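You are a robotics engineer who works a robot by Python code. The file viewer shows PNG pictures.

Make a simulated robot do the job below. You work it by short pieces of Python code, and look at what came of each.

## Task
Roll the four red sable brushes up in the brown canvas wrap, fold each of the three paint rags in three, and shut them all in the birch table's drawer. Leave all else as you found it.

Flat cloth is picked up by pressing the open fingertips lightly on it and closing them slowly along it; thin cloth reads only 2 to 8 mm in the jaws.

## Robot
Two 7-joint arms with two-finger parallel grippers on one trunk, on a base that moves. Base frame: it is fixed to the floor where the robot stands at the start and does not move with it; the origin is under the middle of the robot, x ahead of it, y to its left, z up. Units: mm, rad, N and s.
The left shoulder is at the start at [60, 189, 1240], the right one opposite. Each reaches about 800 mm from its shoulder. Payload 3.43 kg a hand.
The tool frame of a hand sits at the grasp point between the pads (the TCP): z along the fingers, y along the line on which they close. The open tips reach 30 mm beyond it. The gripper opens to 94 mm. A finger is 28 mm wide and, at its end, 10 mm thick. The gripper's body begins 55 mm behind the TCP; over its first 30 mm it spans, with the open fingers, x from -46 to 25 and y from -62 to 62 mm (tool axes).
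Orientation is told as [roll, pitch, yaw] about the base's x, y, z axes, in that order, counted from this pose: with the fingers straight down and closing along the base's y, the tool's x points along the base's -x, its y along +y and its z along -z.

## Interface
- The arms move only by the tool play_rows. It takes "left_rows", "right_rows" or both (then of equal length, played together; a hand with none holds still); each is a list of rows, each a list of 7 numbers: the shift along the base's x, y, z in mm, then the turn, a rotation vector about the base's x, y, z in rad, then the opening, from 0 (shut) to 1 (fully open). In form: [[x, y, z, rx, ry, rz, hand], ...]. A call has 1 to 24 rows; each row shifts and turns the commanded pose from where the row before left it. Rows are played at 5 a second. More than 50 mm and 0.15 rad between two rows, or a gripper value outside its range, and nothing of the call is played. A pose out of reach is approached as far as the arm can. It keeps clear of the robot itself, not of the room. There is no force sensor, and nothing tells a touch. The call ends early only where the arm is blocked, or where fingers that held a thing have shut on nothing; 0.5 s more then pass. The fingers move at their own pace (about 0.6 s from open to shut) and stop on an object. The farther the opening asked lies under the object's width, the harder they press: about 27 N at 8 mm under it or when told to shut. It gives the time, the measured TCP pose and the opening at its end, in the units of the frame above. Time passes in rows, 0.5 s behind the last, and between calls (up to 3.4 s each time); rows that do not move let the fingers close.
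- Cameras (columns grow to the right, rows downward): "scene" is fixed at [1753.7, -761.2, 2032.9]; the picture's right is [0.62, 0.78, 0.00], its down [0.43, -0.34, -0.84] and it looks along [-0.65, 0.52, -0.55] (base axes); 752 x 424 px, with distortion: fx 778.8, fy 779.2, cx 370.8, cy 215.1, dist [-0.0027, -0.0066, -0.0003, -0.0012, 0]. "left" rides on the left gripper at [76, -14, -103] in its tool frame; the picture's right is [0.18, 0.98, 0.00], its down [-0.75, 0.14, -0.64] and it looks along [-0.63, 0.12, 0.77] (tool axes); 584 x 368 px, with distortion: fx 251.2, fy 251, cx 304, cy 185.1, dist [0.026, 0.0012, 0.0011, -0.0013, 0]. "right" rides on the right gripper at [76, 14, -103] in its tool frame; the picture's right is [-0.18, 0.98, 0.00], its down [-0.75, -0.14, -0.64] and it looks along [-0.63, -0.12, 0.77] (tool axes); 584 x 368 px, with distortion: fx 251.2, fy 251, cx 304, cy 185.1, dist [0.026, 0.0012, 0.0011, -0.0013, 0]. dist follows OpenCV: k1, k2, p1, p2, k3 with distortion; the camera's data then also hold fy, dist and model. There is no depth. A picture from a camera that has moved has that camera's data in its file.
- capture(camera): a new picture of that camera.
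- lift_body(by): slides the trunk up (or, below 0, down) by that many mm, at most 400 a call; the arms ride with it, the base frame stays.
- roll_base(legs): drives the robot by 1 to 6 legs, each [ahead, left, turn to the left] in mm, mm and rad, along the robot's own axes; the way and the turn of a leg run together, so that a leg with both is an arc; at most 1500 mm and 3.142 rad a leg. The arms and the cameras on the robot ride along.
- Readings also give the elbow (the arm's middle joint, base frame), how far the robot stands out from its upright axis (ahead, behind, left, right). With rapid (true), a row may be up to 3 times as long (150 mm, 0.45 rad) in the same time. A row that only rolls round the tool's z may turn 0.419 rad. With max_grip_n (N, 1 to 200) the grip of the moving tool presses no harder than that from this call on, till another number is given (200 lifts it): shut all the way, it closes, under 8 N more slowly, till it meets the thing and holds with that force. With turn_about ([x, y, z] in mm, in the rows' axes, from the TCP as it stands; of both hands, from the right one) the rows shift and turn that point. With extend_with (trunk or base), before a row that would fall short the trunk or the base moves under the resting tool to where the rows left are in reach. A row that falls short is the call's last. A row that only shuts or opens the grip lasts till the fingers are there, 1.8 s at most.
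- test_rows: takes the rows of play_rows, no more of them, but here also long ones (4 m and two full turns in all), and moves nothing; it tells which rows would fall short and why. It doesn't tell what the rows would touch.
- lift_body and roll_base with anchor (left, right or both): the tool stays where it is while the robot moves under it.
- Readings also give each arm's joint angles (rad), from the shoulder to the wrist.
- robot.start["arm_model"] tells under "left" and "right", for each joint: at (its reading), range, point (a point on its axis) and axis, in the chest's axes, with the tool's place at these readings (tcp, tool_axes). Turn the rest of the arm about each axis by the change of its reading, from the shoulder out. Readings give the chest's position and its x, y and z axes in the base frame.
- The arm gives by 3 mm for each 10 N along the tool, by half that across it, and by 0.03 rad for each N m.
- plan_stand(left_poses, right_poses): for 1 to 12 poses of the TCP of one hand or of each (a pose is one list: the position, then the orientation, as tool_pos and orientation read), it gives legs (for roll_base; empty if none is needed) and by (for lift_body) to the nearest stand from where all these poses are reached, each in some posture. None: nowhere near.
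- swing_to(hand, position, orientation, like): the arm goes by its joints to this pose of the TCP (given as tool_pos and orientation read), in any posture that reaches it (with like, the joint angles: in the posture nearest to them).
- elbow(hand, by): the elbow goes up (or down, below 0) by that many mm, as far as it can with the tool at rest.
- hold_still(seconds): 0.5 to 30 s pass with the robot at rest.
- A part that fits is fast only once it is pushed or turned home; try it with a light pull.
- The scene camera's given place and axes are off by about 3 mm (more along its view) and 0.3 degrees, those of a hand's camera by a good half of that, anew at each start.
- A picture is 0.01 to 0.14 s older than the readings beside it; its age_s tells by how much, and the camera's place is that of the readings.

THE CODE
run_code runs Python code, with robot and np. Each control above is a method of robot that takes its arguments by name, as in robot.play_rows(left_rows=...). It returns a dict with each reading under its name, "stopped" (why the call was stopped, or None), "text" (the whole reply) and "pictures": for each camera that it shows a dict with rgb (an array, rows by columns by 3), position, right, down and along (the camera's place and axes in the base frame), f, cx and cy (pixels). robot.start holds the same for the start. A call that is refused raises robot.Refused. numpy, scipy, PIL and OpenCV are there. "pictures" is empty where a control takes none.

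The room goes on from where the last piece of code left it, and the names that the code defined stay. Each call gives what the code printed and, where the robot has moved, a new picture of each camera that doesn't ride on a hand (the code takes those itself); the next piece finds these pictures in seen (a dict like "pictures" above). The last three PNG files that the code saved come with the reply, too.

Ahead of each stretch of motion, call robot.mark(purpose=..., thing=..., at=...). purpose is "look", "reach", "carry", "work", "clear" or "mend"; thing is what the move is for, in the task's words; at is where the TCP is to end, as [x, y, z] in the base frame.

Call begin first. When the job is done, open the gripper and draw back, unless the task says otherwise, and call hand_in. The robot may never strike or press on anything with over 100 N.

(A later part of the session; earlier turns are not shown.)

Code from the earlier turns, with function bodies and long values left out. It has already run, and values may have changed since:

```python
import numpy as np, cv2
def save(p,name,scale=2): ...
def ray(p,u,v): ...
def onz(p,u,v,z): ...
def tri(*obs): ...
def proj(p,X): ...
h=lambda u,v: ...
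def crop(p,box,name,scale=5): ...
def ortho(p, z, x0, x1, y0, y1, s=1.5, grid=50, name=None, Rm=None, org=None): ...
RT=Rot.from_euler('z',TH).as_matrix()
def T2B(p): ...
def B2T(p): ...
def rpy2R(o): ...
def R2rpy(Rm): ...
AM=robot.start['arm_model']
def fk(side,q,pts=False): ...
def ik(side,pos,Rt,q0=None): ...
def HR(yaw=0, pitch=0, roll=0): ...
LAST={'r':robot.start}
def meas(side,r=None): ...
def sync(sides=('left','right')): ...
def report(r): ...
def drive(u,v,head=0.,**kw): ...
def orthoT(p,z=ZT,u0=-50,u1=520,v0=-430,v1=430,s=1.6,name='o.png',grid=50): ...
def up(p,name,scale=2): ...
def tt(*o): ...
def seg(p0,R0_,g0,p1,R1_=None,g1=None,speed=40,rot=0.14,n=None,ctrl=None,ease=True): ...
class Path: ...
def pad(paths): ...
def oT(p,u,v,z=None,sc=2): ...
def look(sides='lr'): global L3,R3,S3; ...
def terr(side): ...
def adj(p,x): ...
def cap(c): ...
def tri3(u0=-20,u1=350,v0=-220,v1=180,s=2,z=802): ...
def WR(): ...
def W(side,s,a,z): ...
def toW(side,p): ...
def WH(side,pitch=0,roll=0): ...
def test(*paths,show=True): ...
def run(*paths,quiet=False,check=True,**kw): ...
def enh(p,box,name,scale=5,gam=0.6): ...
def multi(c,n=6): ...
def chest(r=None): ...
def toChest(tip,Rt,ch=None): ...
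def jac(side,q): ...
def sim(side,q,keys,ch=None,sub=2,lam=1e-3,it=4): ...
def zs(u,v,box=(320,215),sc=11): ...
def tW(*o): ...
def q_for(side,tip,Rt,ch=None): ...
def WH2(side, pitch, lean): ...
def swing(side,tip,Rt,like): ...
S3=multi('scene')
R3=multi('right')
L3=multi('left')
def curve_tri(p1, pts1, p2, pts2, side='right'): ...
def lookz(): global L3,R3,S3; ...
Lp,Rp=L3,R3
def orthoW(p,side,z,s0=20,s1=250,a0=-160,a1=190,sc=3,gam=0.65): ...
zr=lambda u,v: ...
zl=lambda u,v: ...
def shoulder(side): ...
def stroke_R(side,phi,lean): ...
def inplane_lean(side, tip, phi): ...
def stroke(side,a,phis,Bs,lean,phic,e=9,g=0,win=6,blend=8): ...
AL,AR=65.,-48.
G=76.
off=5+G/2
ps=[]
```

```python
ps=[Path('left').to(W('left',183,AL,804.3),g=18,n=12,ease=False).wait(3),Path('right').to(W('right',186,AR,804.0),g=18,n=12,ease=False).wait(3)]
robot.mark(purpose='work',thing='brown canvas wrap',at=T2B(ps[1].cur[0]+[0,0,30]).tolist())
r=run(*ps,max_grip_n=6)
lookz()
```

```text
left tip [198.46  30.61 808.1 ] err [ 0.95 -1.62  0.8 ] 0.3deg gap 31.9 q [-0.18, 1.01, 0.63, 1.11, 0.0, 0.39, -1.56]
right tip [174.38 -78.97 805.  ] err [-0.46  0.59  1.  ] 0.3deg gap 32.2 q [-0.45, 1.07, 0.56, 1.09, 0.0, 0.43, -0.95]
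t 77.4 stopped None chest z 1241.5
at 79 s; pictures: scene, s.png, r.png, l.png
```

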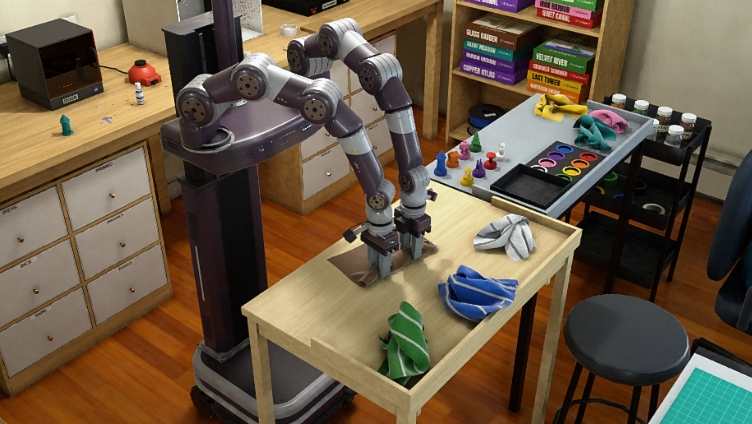

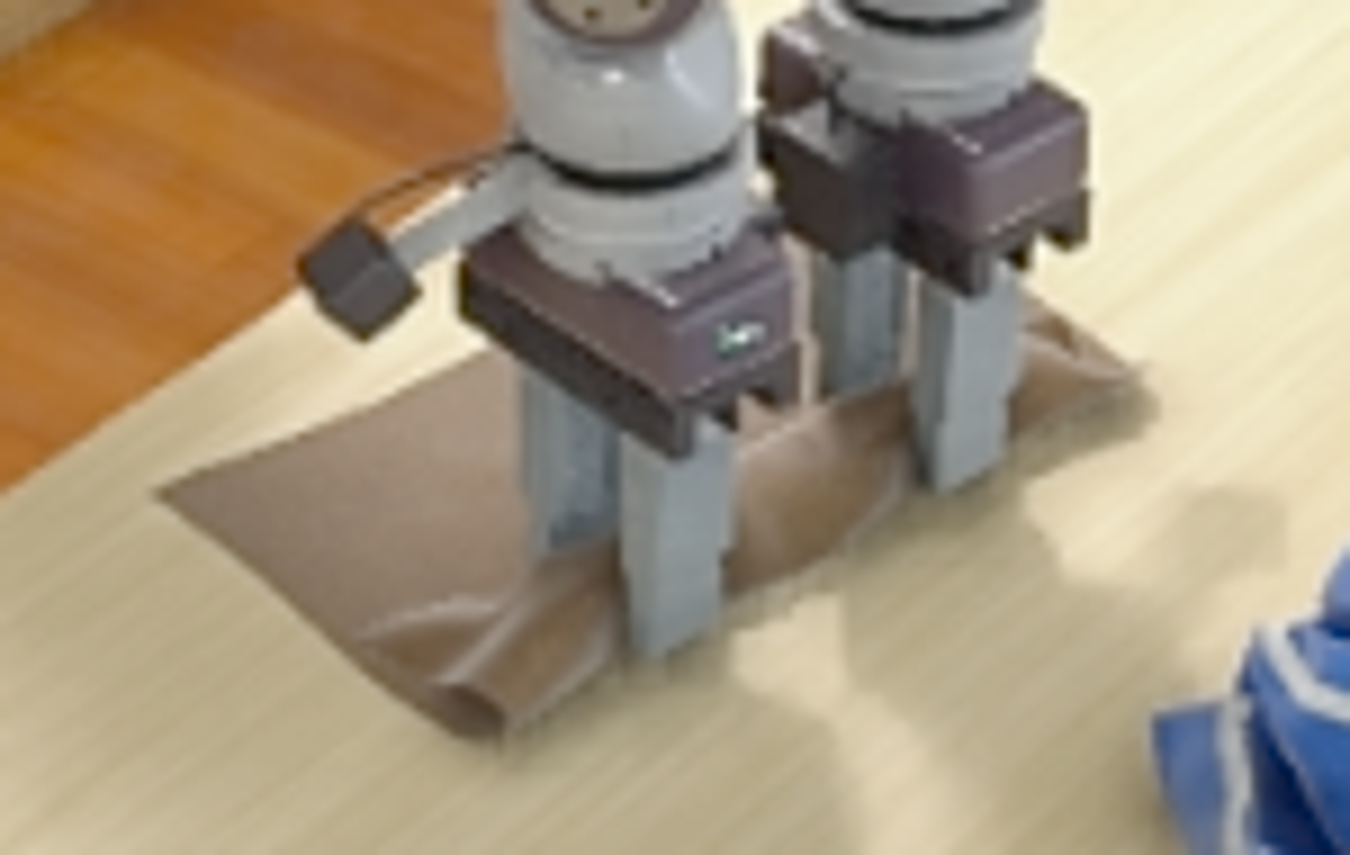

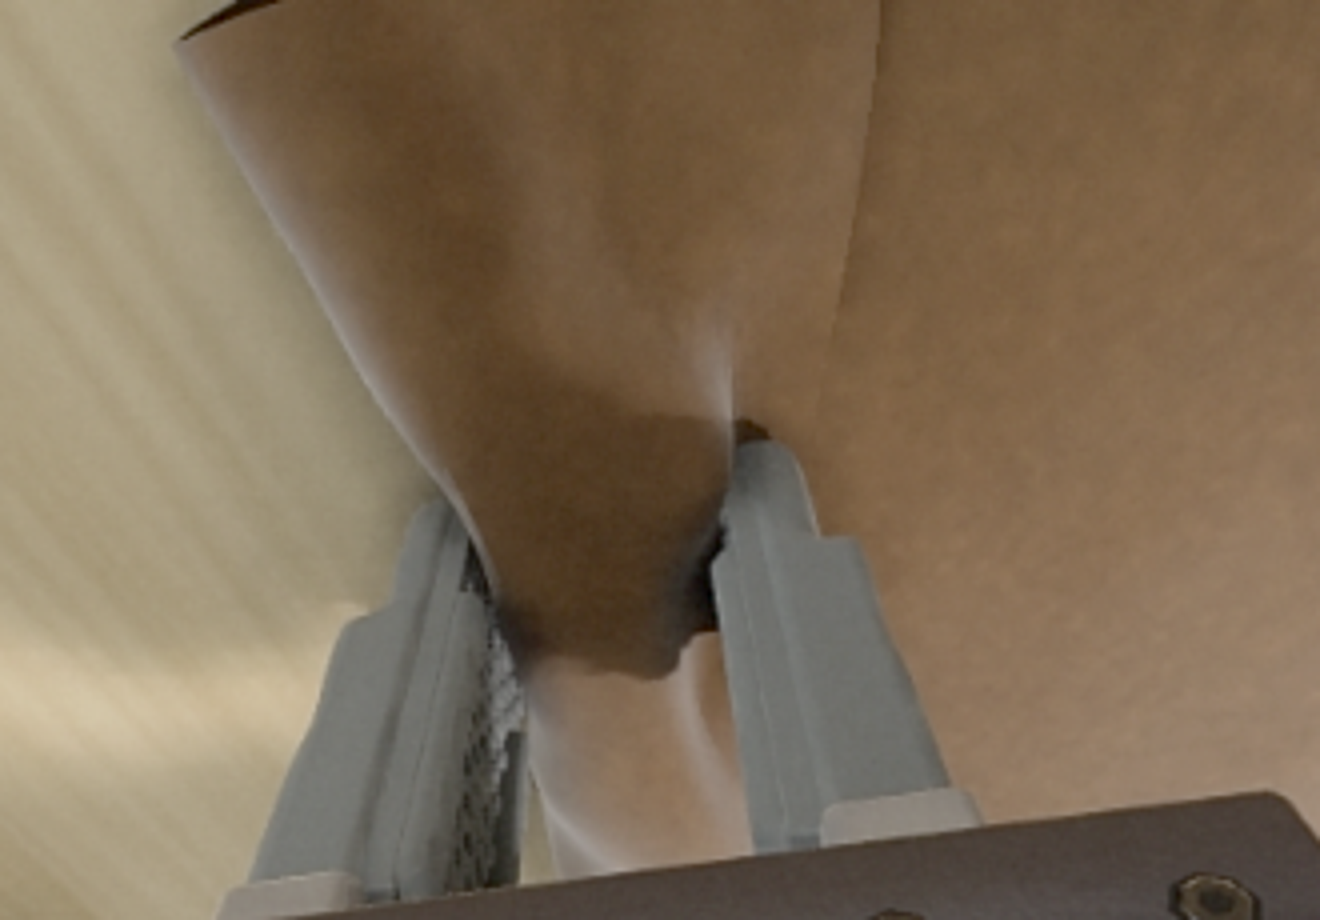

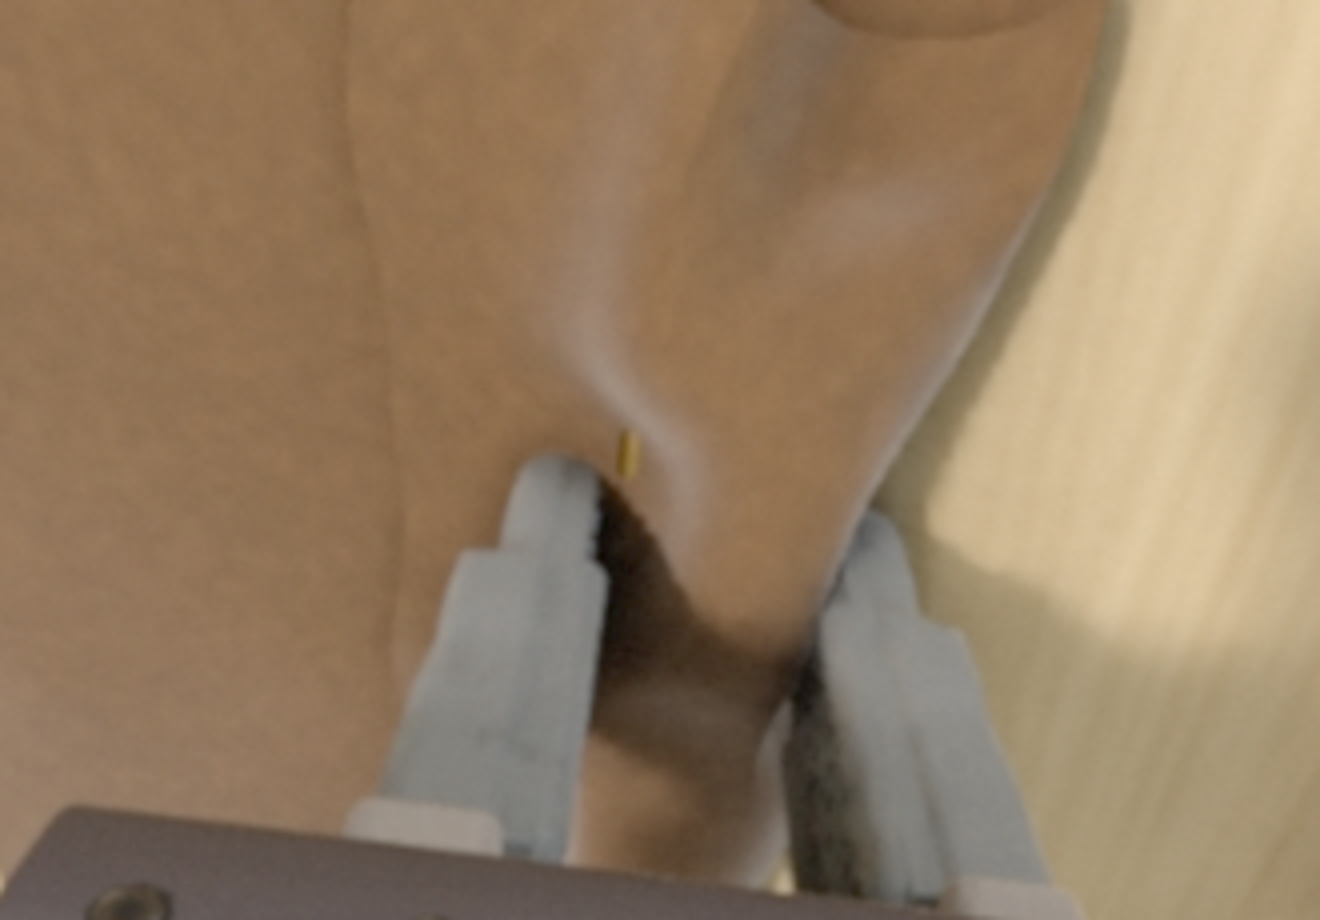

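```python
ps=[Path('left').by([0,0,0],g=36,n=1).wait(1).to(W('left',183,AL,801.8),n=1).grip(16,1).wait(2),Path('right').by([0,0,0],g=36,n=1).wait(1).to(W('right',186,AR,801.5),n=1).grip(16,1).wait(2)]
r=run(*ps,max_grip_n=9)
lookz()
for side,a in (('left',AL),('right',AR)):
  for lean in ((0,) if side=='left' else (0,-4)):
    ks=[]
    for phi in np.linspace(0,-66,12)[1:]:
        Rt=WH2(side,phi,lean*phi/-66); ks.append((W(side,178,a,803+25*np.sin(np.radians(-phi))),Rt,0))
    o=sim(side,r[side+'_joint angles'],ks,sub=4); print(side,lean); print(o)
```

```text
left tip [198.62  30.6  805.7 ] err [ 1.11 -1.64  0.9 ] 0.5deg gap 31.4 q [-0.18, 1.01, 0.64, 1.11, -0.02, 0.38, -1.54]
right tip [173.54 -78.79 802.9 ] err [-1.3   0.78  1.4 ] 0.4deg gap 31.7 q [-0.45, 1.08, 0.56, 1.08, 0.01, 0.43, -0.95]
t 85.7 stopped None chest z 1241.5
left 0
[[-0.17  0.93  0.72  1.2   0.01  0.19 -1.58  0.  ]
 [-0.17  0.86  0.8   1.25  0.04  0.02 -1.61  0.  ]
 [-0.17  0.62  1.3   0.9   0.16  0.   -1.73  0.  ]
 [-0.17  0.49  1.63  0.64 -0.02 -0.04 -1.55  0.  ]
 [-0.18  0.47  1.65  0.71 -0.   -0.22 -1.57  0.  ]
 [-0.18  0.49  1.65  0.78 -0.   -0.41 -1.57  0.  ]
 [-0.18  0.53  1.65  0.82  0.   -0.59 -1.57  0.  ]
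 [-0.18  0.58  1.65  0.83  0.   -0.77 -1.57  0.  ]
 [-0.18  0.66  1.66  0.81  0.   -0.93 -1.57  0.  ]
 [-0.18  0.75  1.66  0.76  0.   -1.07 -1.57  0.  ]
 [-0.18  0.86  1.66  0.68  0.   -1.21 -1.57  0.  ]]
right 0
[[-0.5   0.99  0.65  1.15 -0.25  0.27 -0.66  0.  ]
 [-0.54  0.87  0.88  1.04 -0.64  0.23 -0.24  0.  ]
 [-0.58  0.73  1.21  0.81 -0.94  0.27  0.07  0.  ]
 [-0.62  0.64  1.47  0.59 -1.14  0.33  0.29  0.  ]
 [-0.66  0.62  1.61  0.46 -1.36  0.39  0.54  0.  ]
 [-0.71  0.63  1.65  0.46 -1.6   0.47  0.82  0.  ]
 [-0.76  0.66  1.66  0.45 -1.76  0.58  1.01  0.  ]
 [-0.8   0.72  1.65  0.44 -1.85  0.7   1.14  0.  ]
 [-0.84  0.79  1.66  0.39 -1.89  0.81  1.21  0.  ]
 [-0.88  0.89  1.64  0.33 -1.91  0.93  1.26  0.  ]
 [-0.84  1.07  1.63  0.05 -1.93  0.96  1.17 29.77]]
right -4
[[-0.5   1.    0.65  1.14 -0.26  0.28 -0.65  0.  ]
 [-0.54  0.88  0.87  1.04 -0.65  0.25 -0.23  0.  ]
 [-0.58  0.75  1.17  0.83 -0.94  0.29  0.08  0.  ]
 [-0.63  0.67  1.41  0.63 -1.14  0.35  0.31  0.  ]
 [-0.68  0.64  1.58  0.46 -1.3   0.43  0.49  0.  ]
 [-0.73  0.65  1.64  0.41 -1.48  0.51  0.71  0.  ]
 [-0.78  0.69  1.65  0.39 -1.62  0.61  0.89  0.  ]
 [-0.82  0.75  1.66  0.36 -1.71  0.72  1.01  0.  ]
 [-0.87  0.83  1.65  0.3  -1.75  0.83  1.09  0.  ]
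 [-0.91  0.93  1.63  0.25 -1.78  0.94  1.15  0.  ]
 [-0.78  0.89  1.63  0.25 -1.92  0.94  1.15 52.03]]
at 86 s; pictures: scene, s.png, r.png, l.png
```

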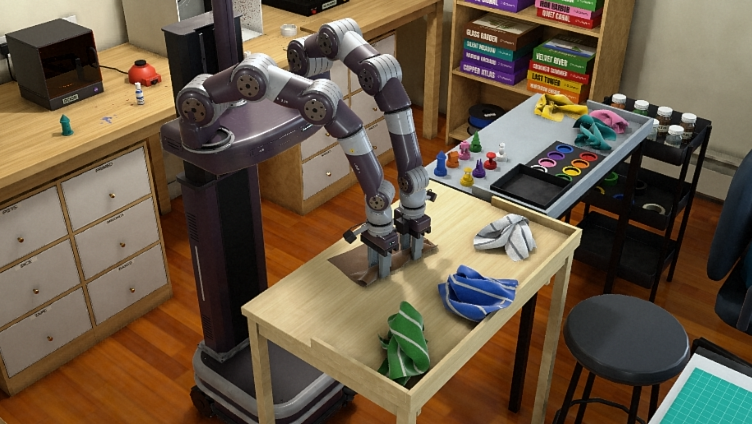

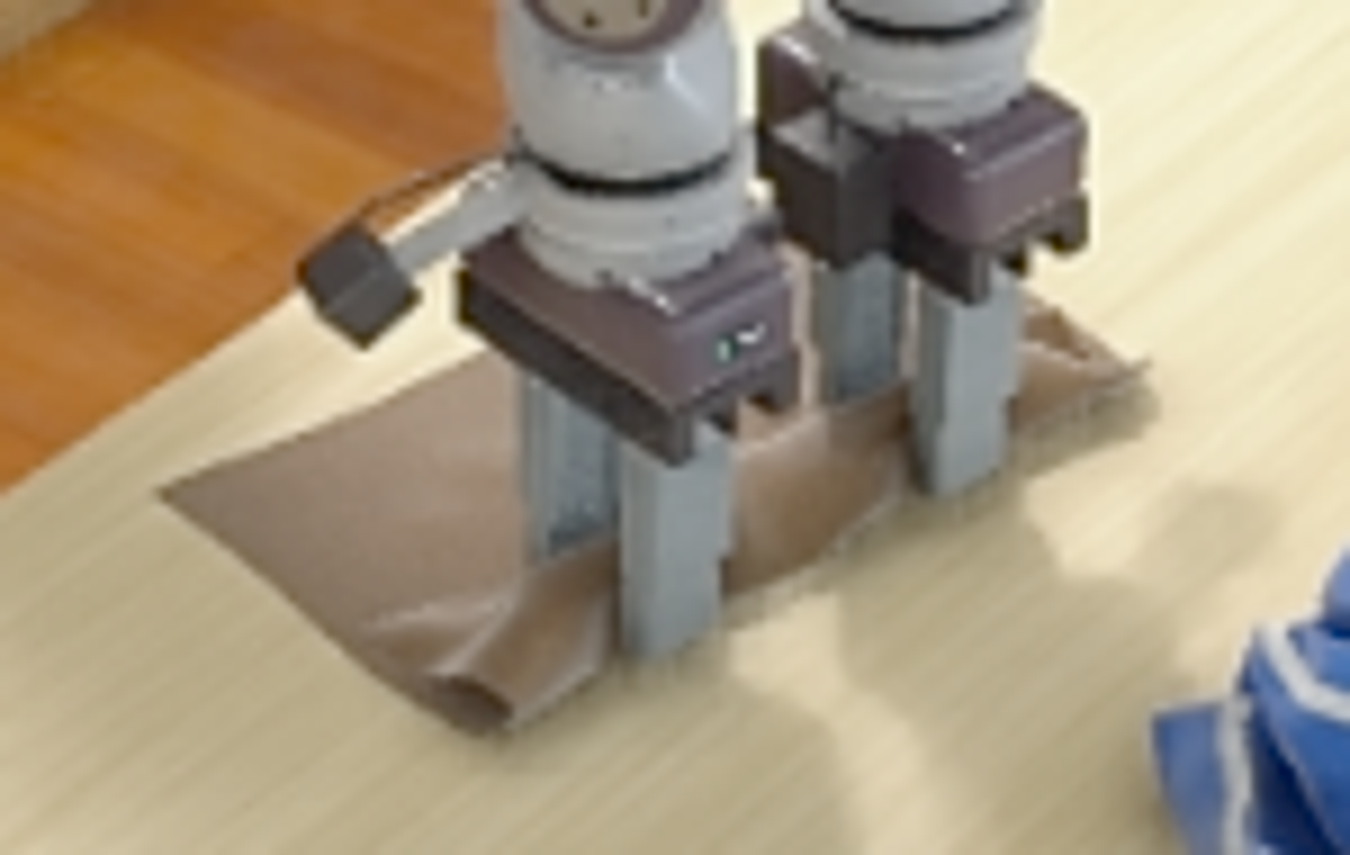

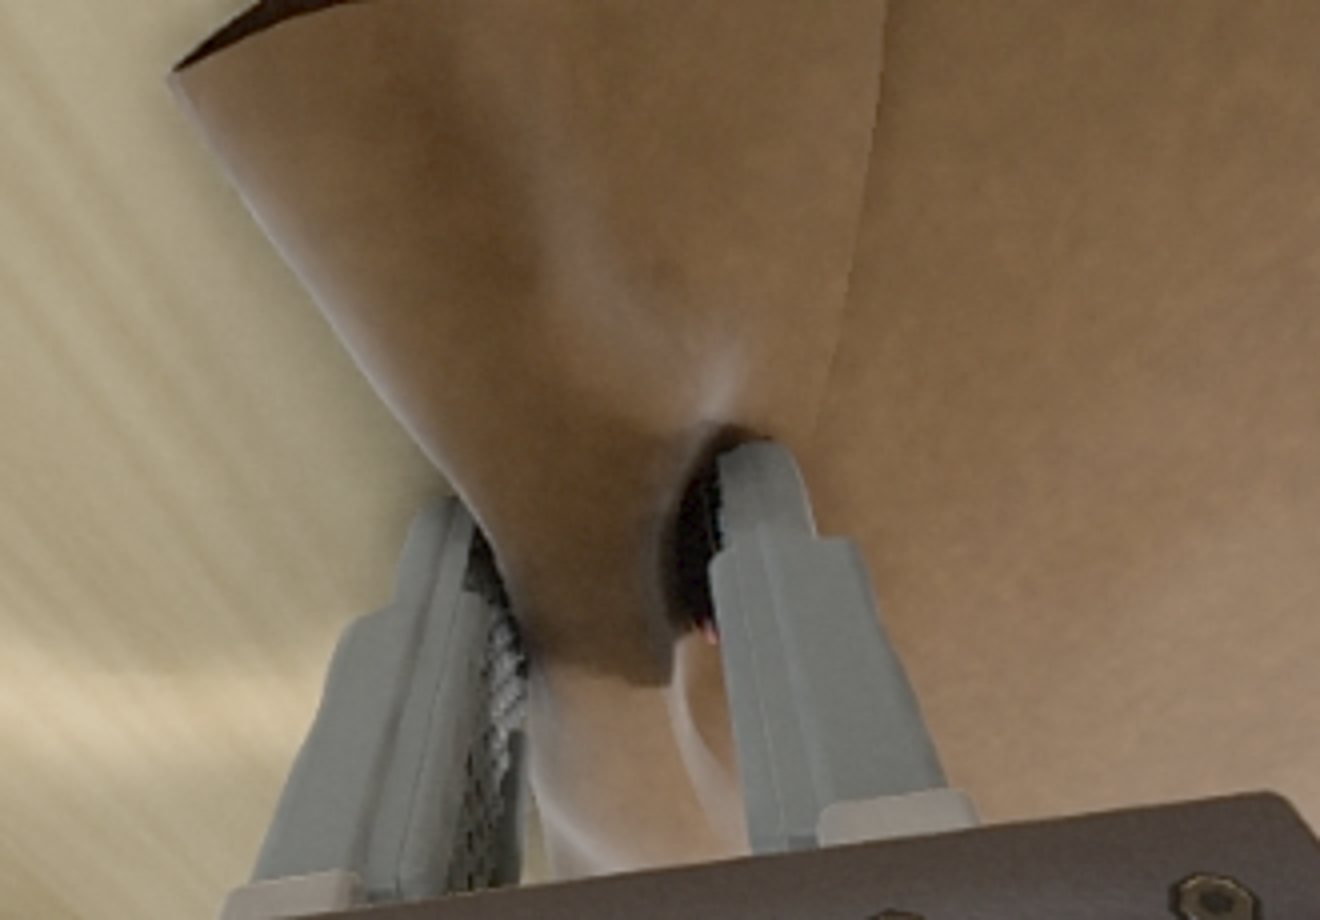

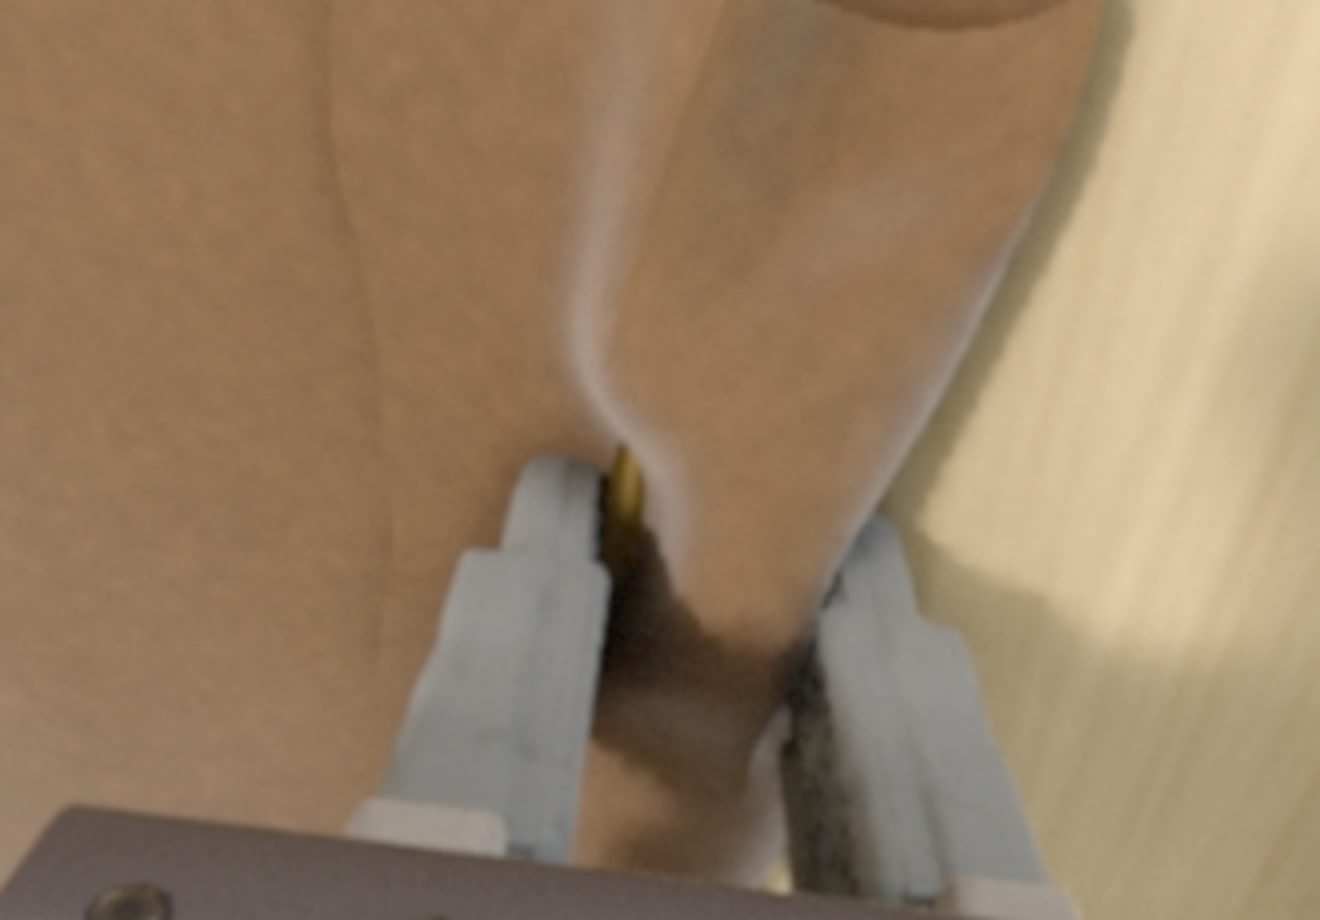

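```python
def LR(side,phi,B):
    return WH2(side,phi,inplane_lean(side,B,phi) if side=='left' else 0)
ps=[]
for side,a,sc in (('left',AL,183),('right',AR,186)):
    p=Path(side); corner=np.array([sc-25.7,802.0])
    for phi in np.linspace(0,-55,10)[1:]:
        t=np.radians(-phi); B=W(side,corner[0]+25.7*np.cos(t),a,corner[1]+25.7*np.sin(t)-1.0*np.sin(2*t))
        p.k.append((B,LR(side,phi,B),16))
    ps.append(p); print(sim(side,r[side+'_joint angles'],p.k,sub=4)[[2,3,4,-1]])
robot.mark(purpose='work',thing='brown canvas wrap',at=T2B(ps[1].cur[0]-30*ps[1].cur[1][:,2]).tolist())
r=run(*ps,max_grip_n=7)
lookz()
```

```text
[[-0.17  0.63  1.3   0.87  0.2   0.01 -1.77  0.  ]
 [-0.17  0.5   1.63  0.63 -0.03 -0.05 -1.54  0.  ]
 [-0.17  0.49  1.65  0.71 -0.01 -0.24 -1.56  0.  ]
 [-0.18  0.68  1.66  0.82 -0.   -0.97 -1.57  0.  ]]
[[-0.57  0.75  1.19  0.8  -0.94  0.27  0.06  0.  ]
 [-0.61  0.66  1.46  0.57 -1.15  0.33  0.29  0.  ]
 [-0.66  0.63  1.65  0.37 -1.31  0.4   0.48  0.  ]
 [-0.86  0.81  1.66  0.38 -1.89  0.84  1.22  0.  ]]
left tip [187.21  33.53 827.02] err [ 0.49 -0.6   1.91] 0.2deg gap 31.4 q [-0.19, 0.9, 1.17, 1.29, 0.01, -1.18, -1.57]
right tip [161.63 -77.65 823.95] err [-2.42  0.02  1.83] 0.2deg gap 31.2 q [-0.86, 0.79, 1.62, 0.47, -1.93, 0.84, 1.27]
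t 87.9 stopped None chest z 1240.3
at 88 s; pictures: scene, s.png, r.png, l.png
```

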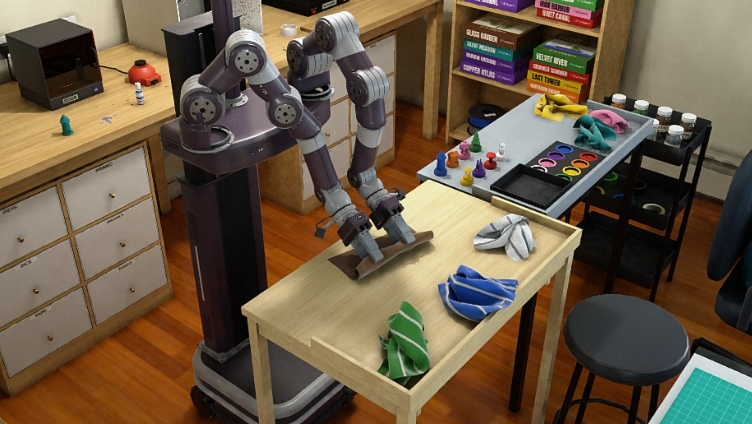

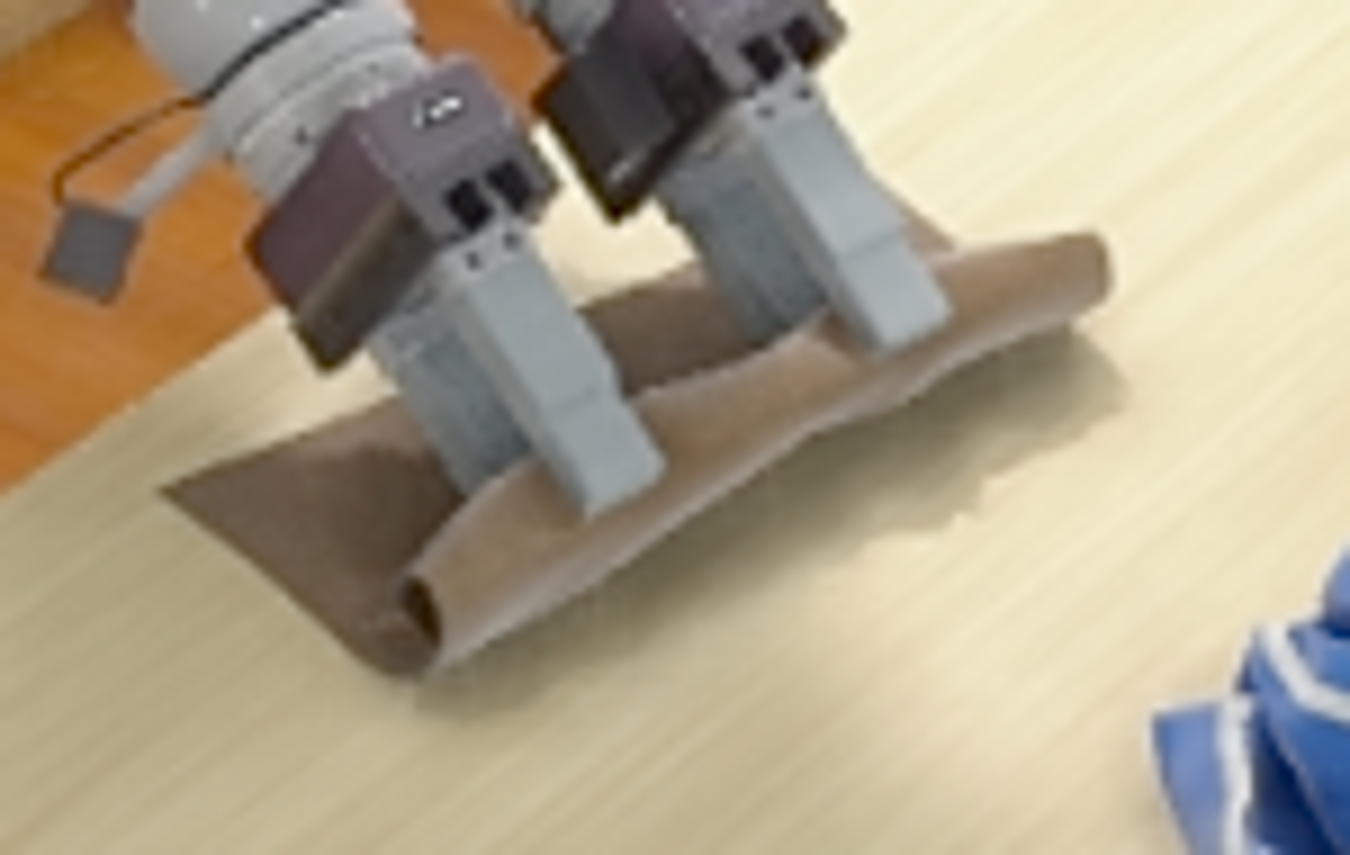

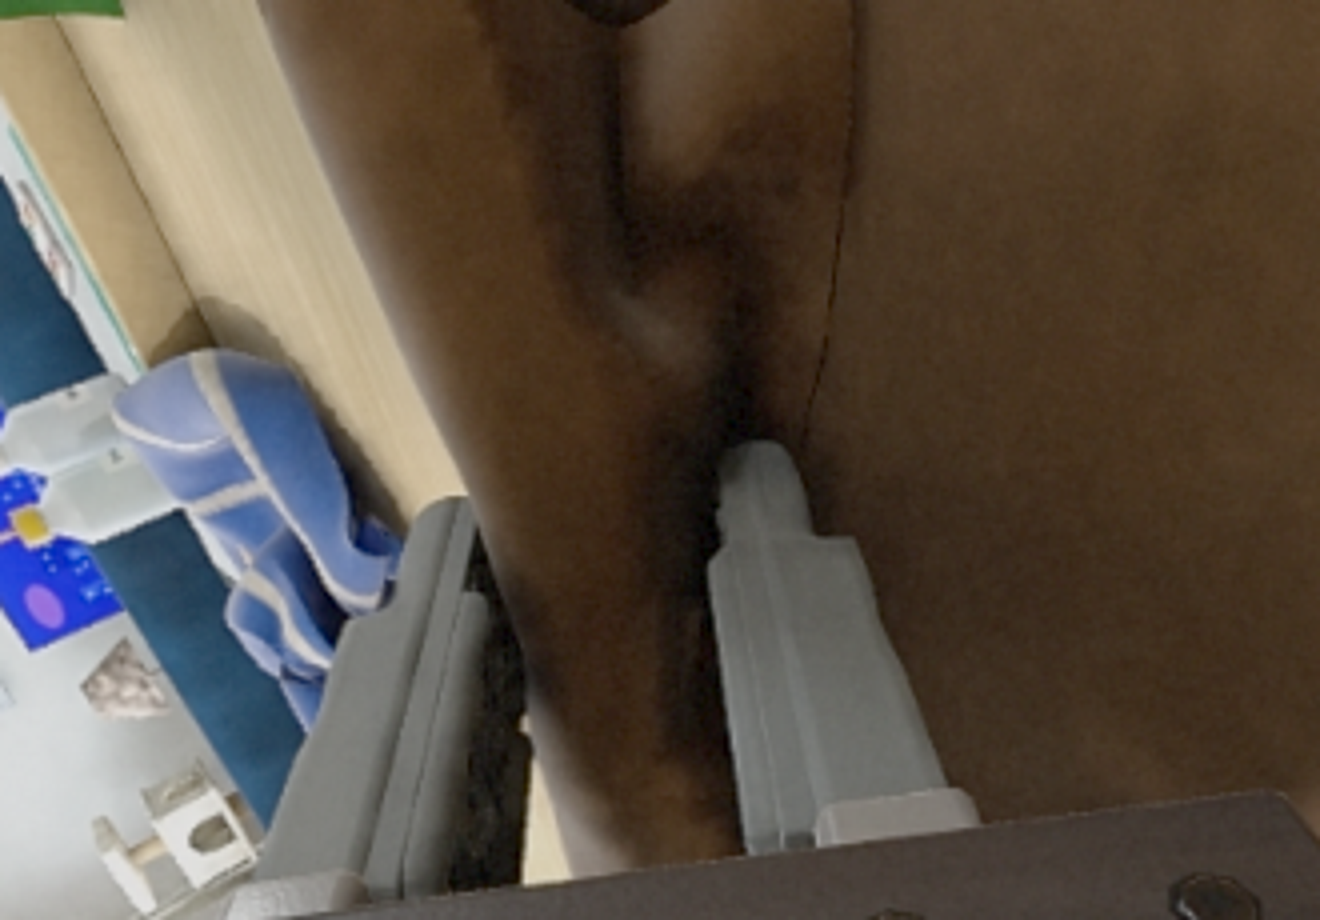

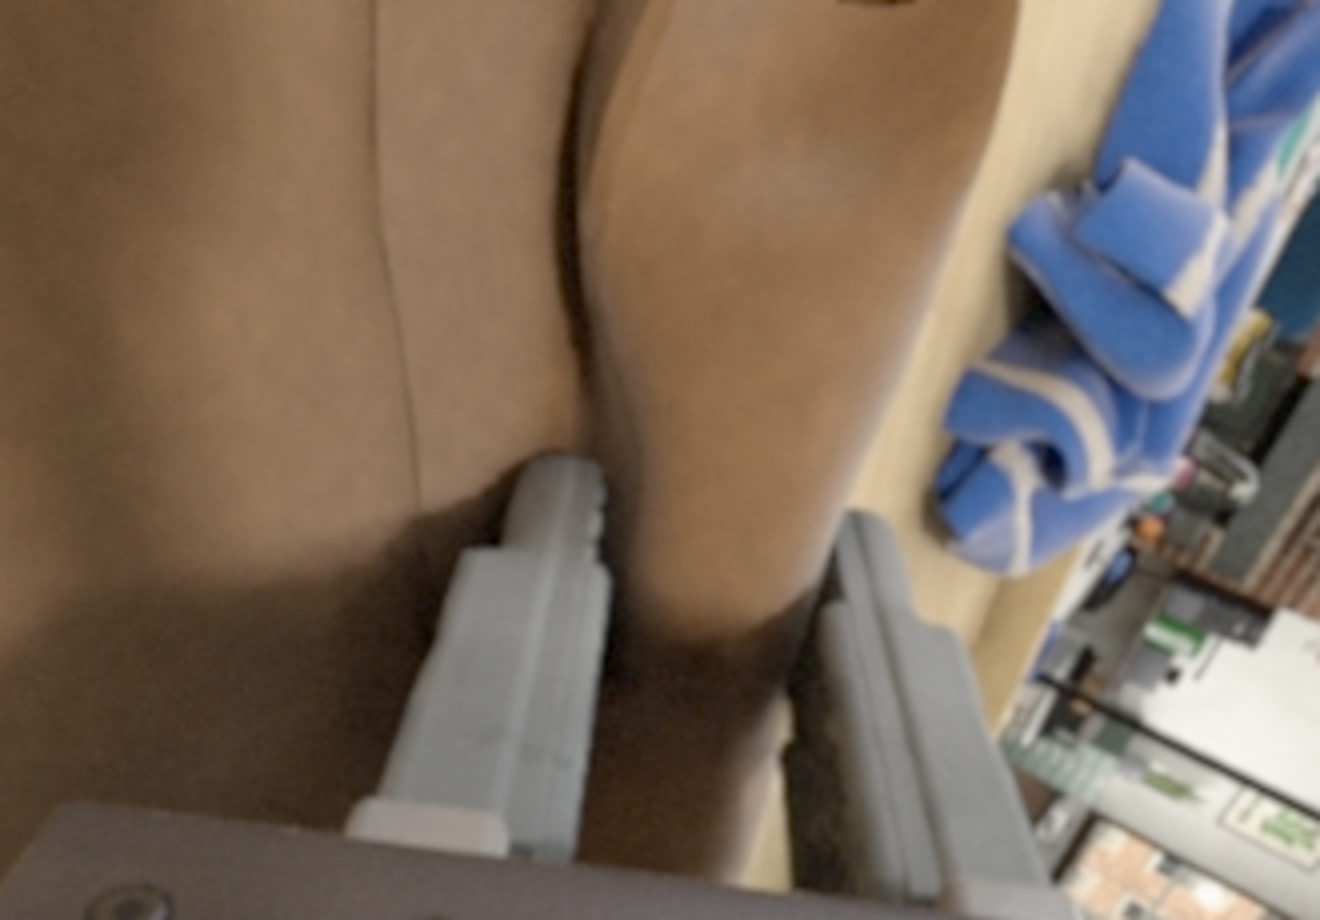

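```python
def yv(phi): t=np.radians(-phi); return WR()@np.array([np.cos(t),0,np.sin(t)])
def about(p,side,a,B0,B1,phi0,phi1,e0,e1,g0,g1,n=None,bump=0):
    n=n or int(np.ceil(abs(phi1-phi0)/8.2))
    for f in np.linspace(0,1,n+1)[1:]:
        phi=phi0+(phi1-phi0)*f; b=np.array(B0)*(1-f)+np.array(B1)*f; B=W(side,b[0],a,b[1]); Rt=LR(side,phi,B)
        p.k.append((B+(e0+(e1-e0)*f-bump*np.sin(np.pi*f))*Rt[:,2],Rt,g0+(g1-g0)*f))
    return p
Bc=(167.,828.5)
pl=Path('left').by(yv(-55)*8+[0,0,1],g=46,n=2)
pl.to(W('left',Bc[0],AL,Bc[1]+5)-14*pl.cur[1][:,2],n=2)
about(pl,'left',AL,(Bc[0],Bc[1]+5),Bc,-55,15,-14,-22,46,48)
pl.by(38*pl.cur[1][:,2],n=3)
robot.mark(purpose='reach',thing='brown canvas wrap',at=T2B(pl.cur[0]-30*pl.cur[1][:,2]).tolist())
r=run(pl)
lookz()
```

```text
left tip [178.08  35.02 816.62] err [ 0.41 -0.7   0.58] 0.3deg gap 46.3 q [-0.18, 1.18, 0.42, 1.03, -0.0, 0.77, -1.56]
right tip [162.83 -76.04 823.79] err [-1.21  1.63  1.68] 0.5deg gap 31.2 q [-0.86, 0.8, 1.61, 0.46, -1.93, 0.85, 1.28]
t 91.6 stopped None chest z 1242.8
at 92 s; pictures: scene, s.png, r.png, l.png
```

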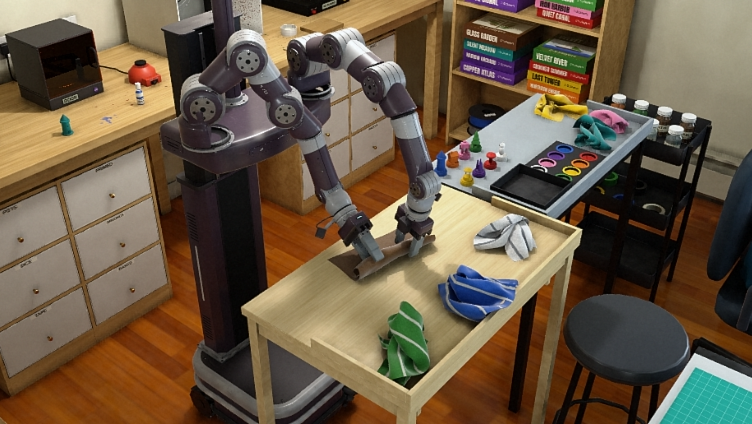

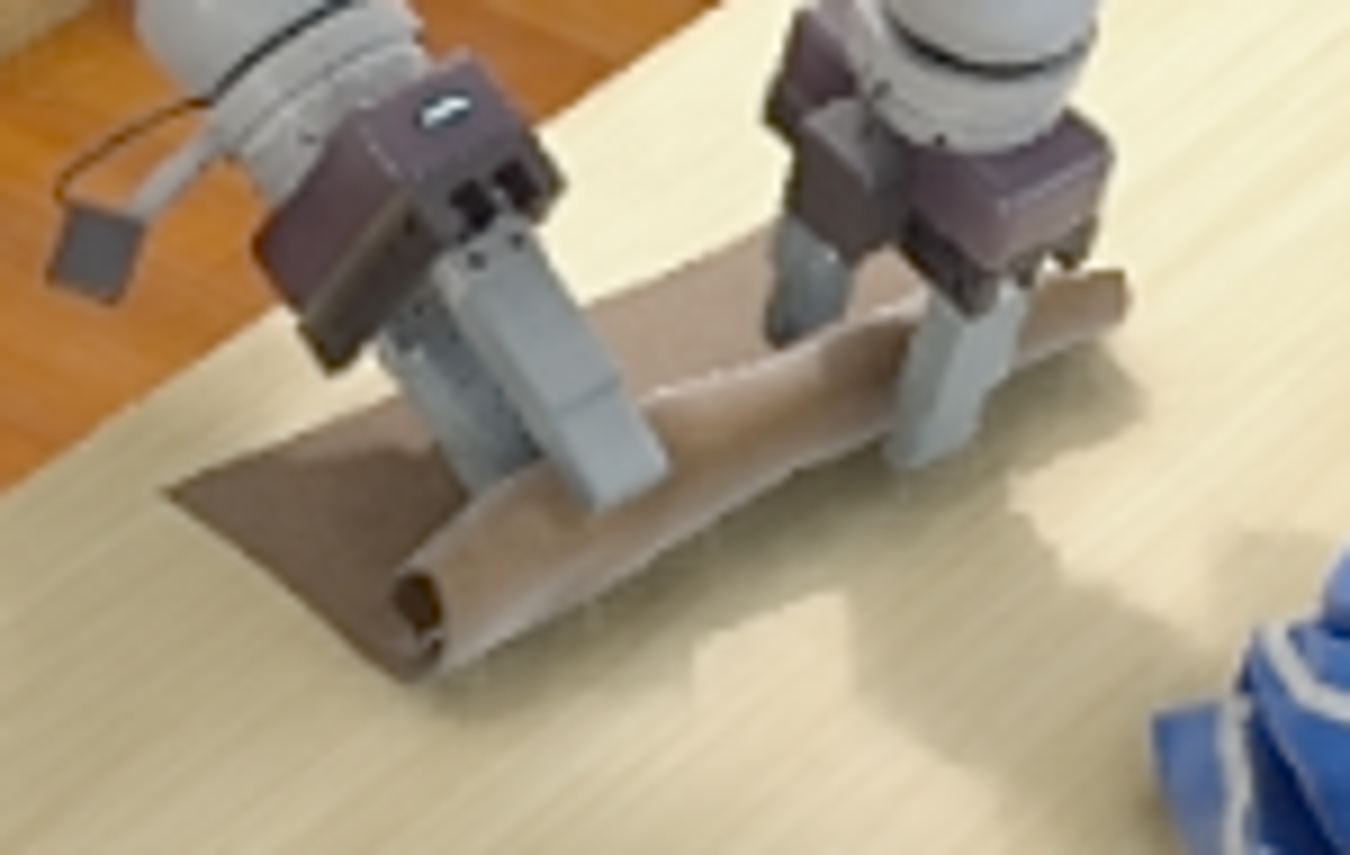

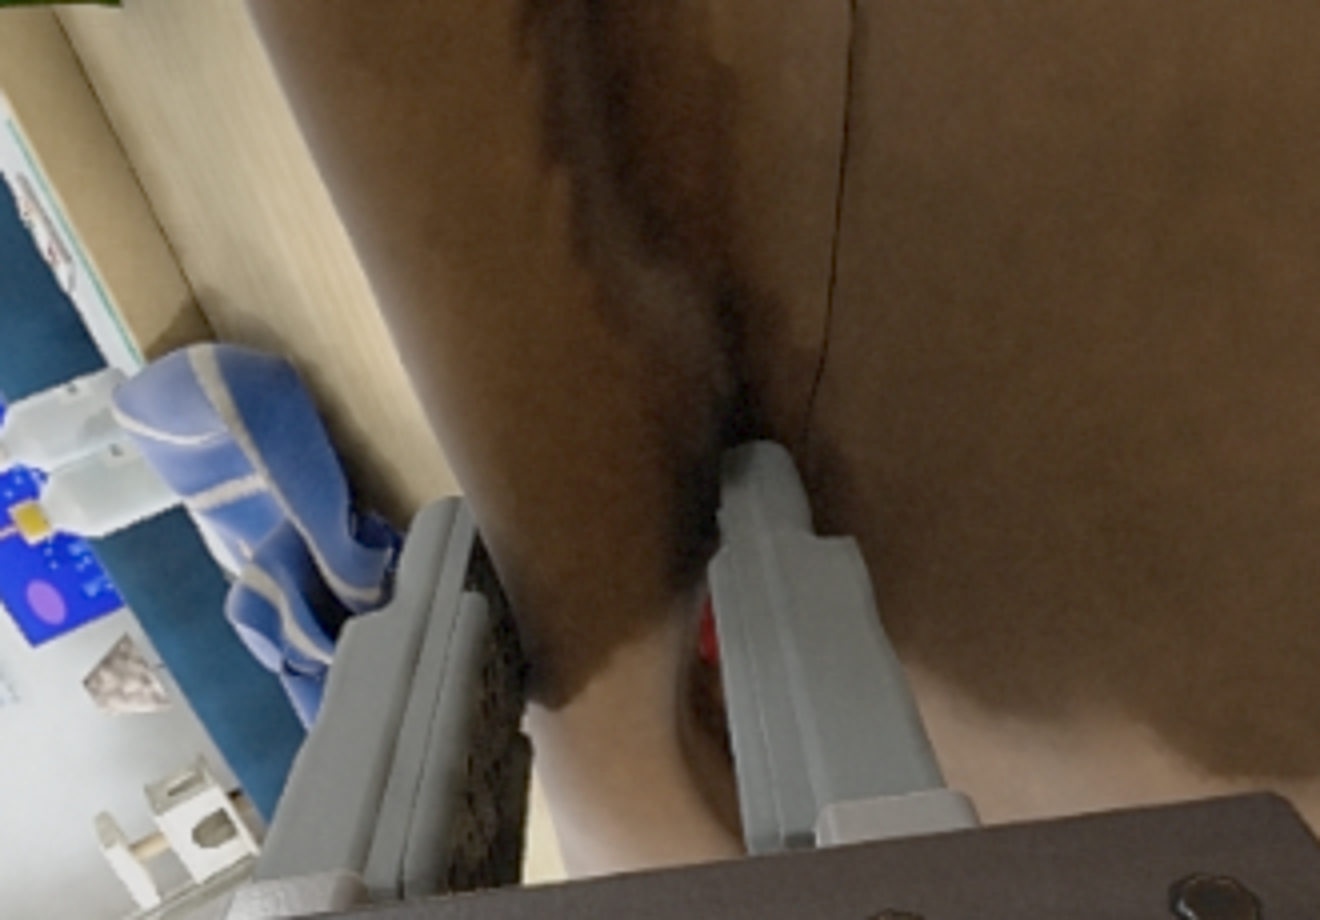

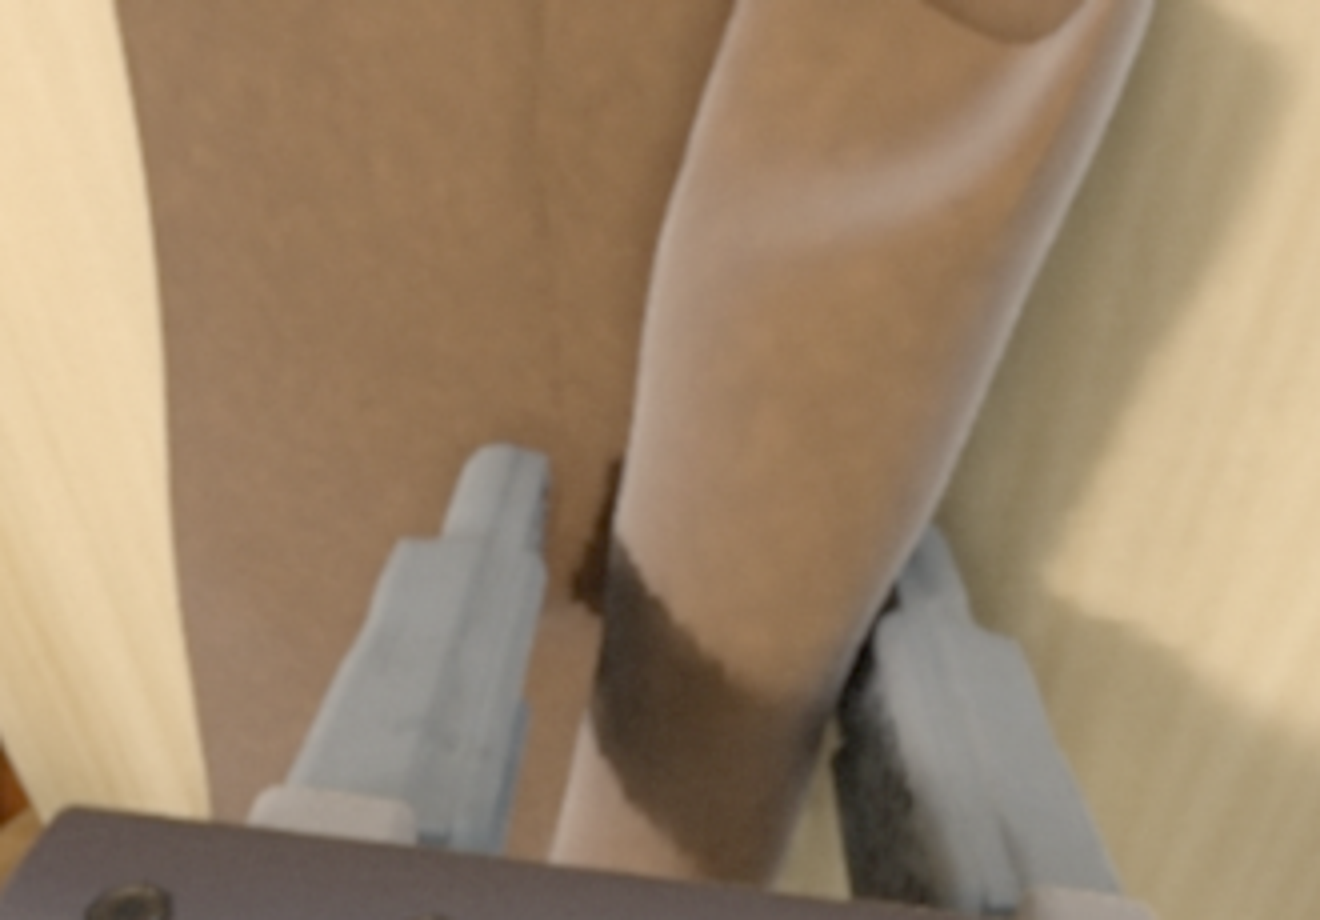

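```python
pl=Path('left').by(WR()@[4,0,-2.5],g=34,n=2).grip(6,1).wait(2)
robot.mark(purpose='work',thing='brown canvas wrap',at=T2B(pl.cur[0]-30*pl.cur[1][:,2]).tolist())
r=run(pl,max_grip_n=5)
def lookz():
    global S3,R3,L3
    S3=cap('scene'); R3=cap('right'); L3=cap('left')
    enh(S3,(310,205,460,300),'s.png',9); enh(R3,(100,0,500,230),'r.png',3); enh(L3,(110,0,510,230),'l.png',3)
lookz()
```

```text
left tip [181.85  33.9  814.55] err [ 0.24 -1.13  1.  ] 0.4deg gap 25.9 q [-0.18, 1.22, 0.37, 1.04, 0.01, 0.78, -1.58]
right tip [163.03 -75.75 823.74] err [-1.02  1.91  1.63] 0.5deg gap 31.4 q [-0.86, 0.81, 1.61, 0.46, -1.93, 0.85, 1.28]
t 93.6 stopped None chest z 1242.8
at 94 s; pictures: scene, s.png, r.png, l.png
```

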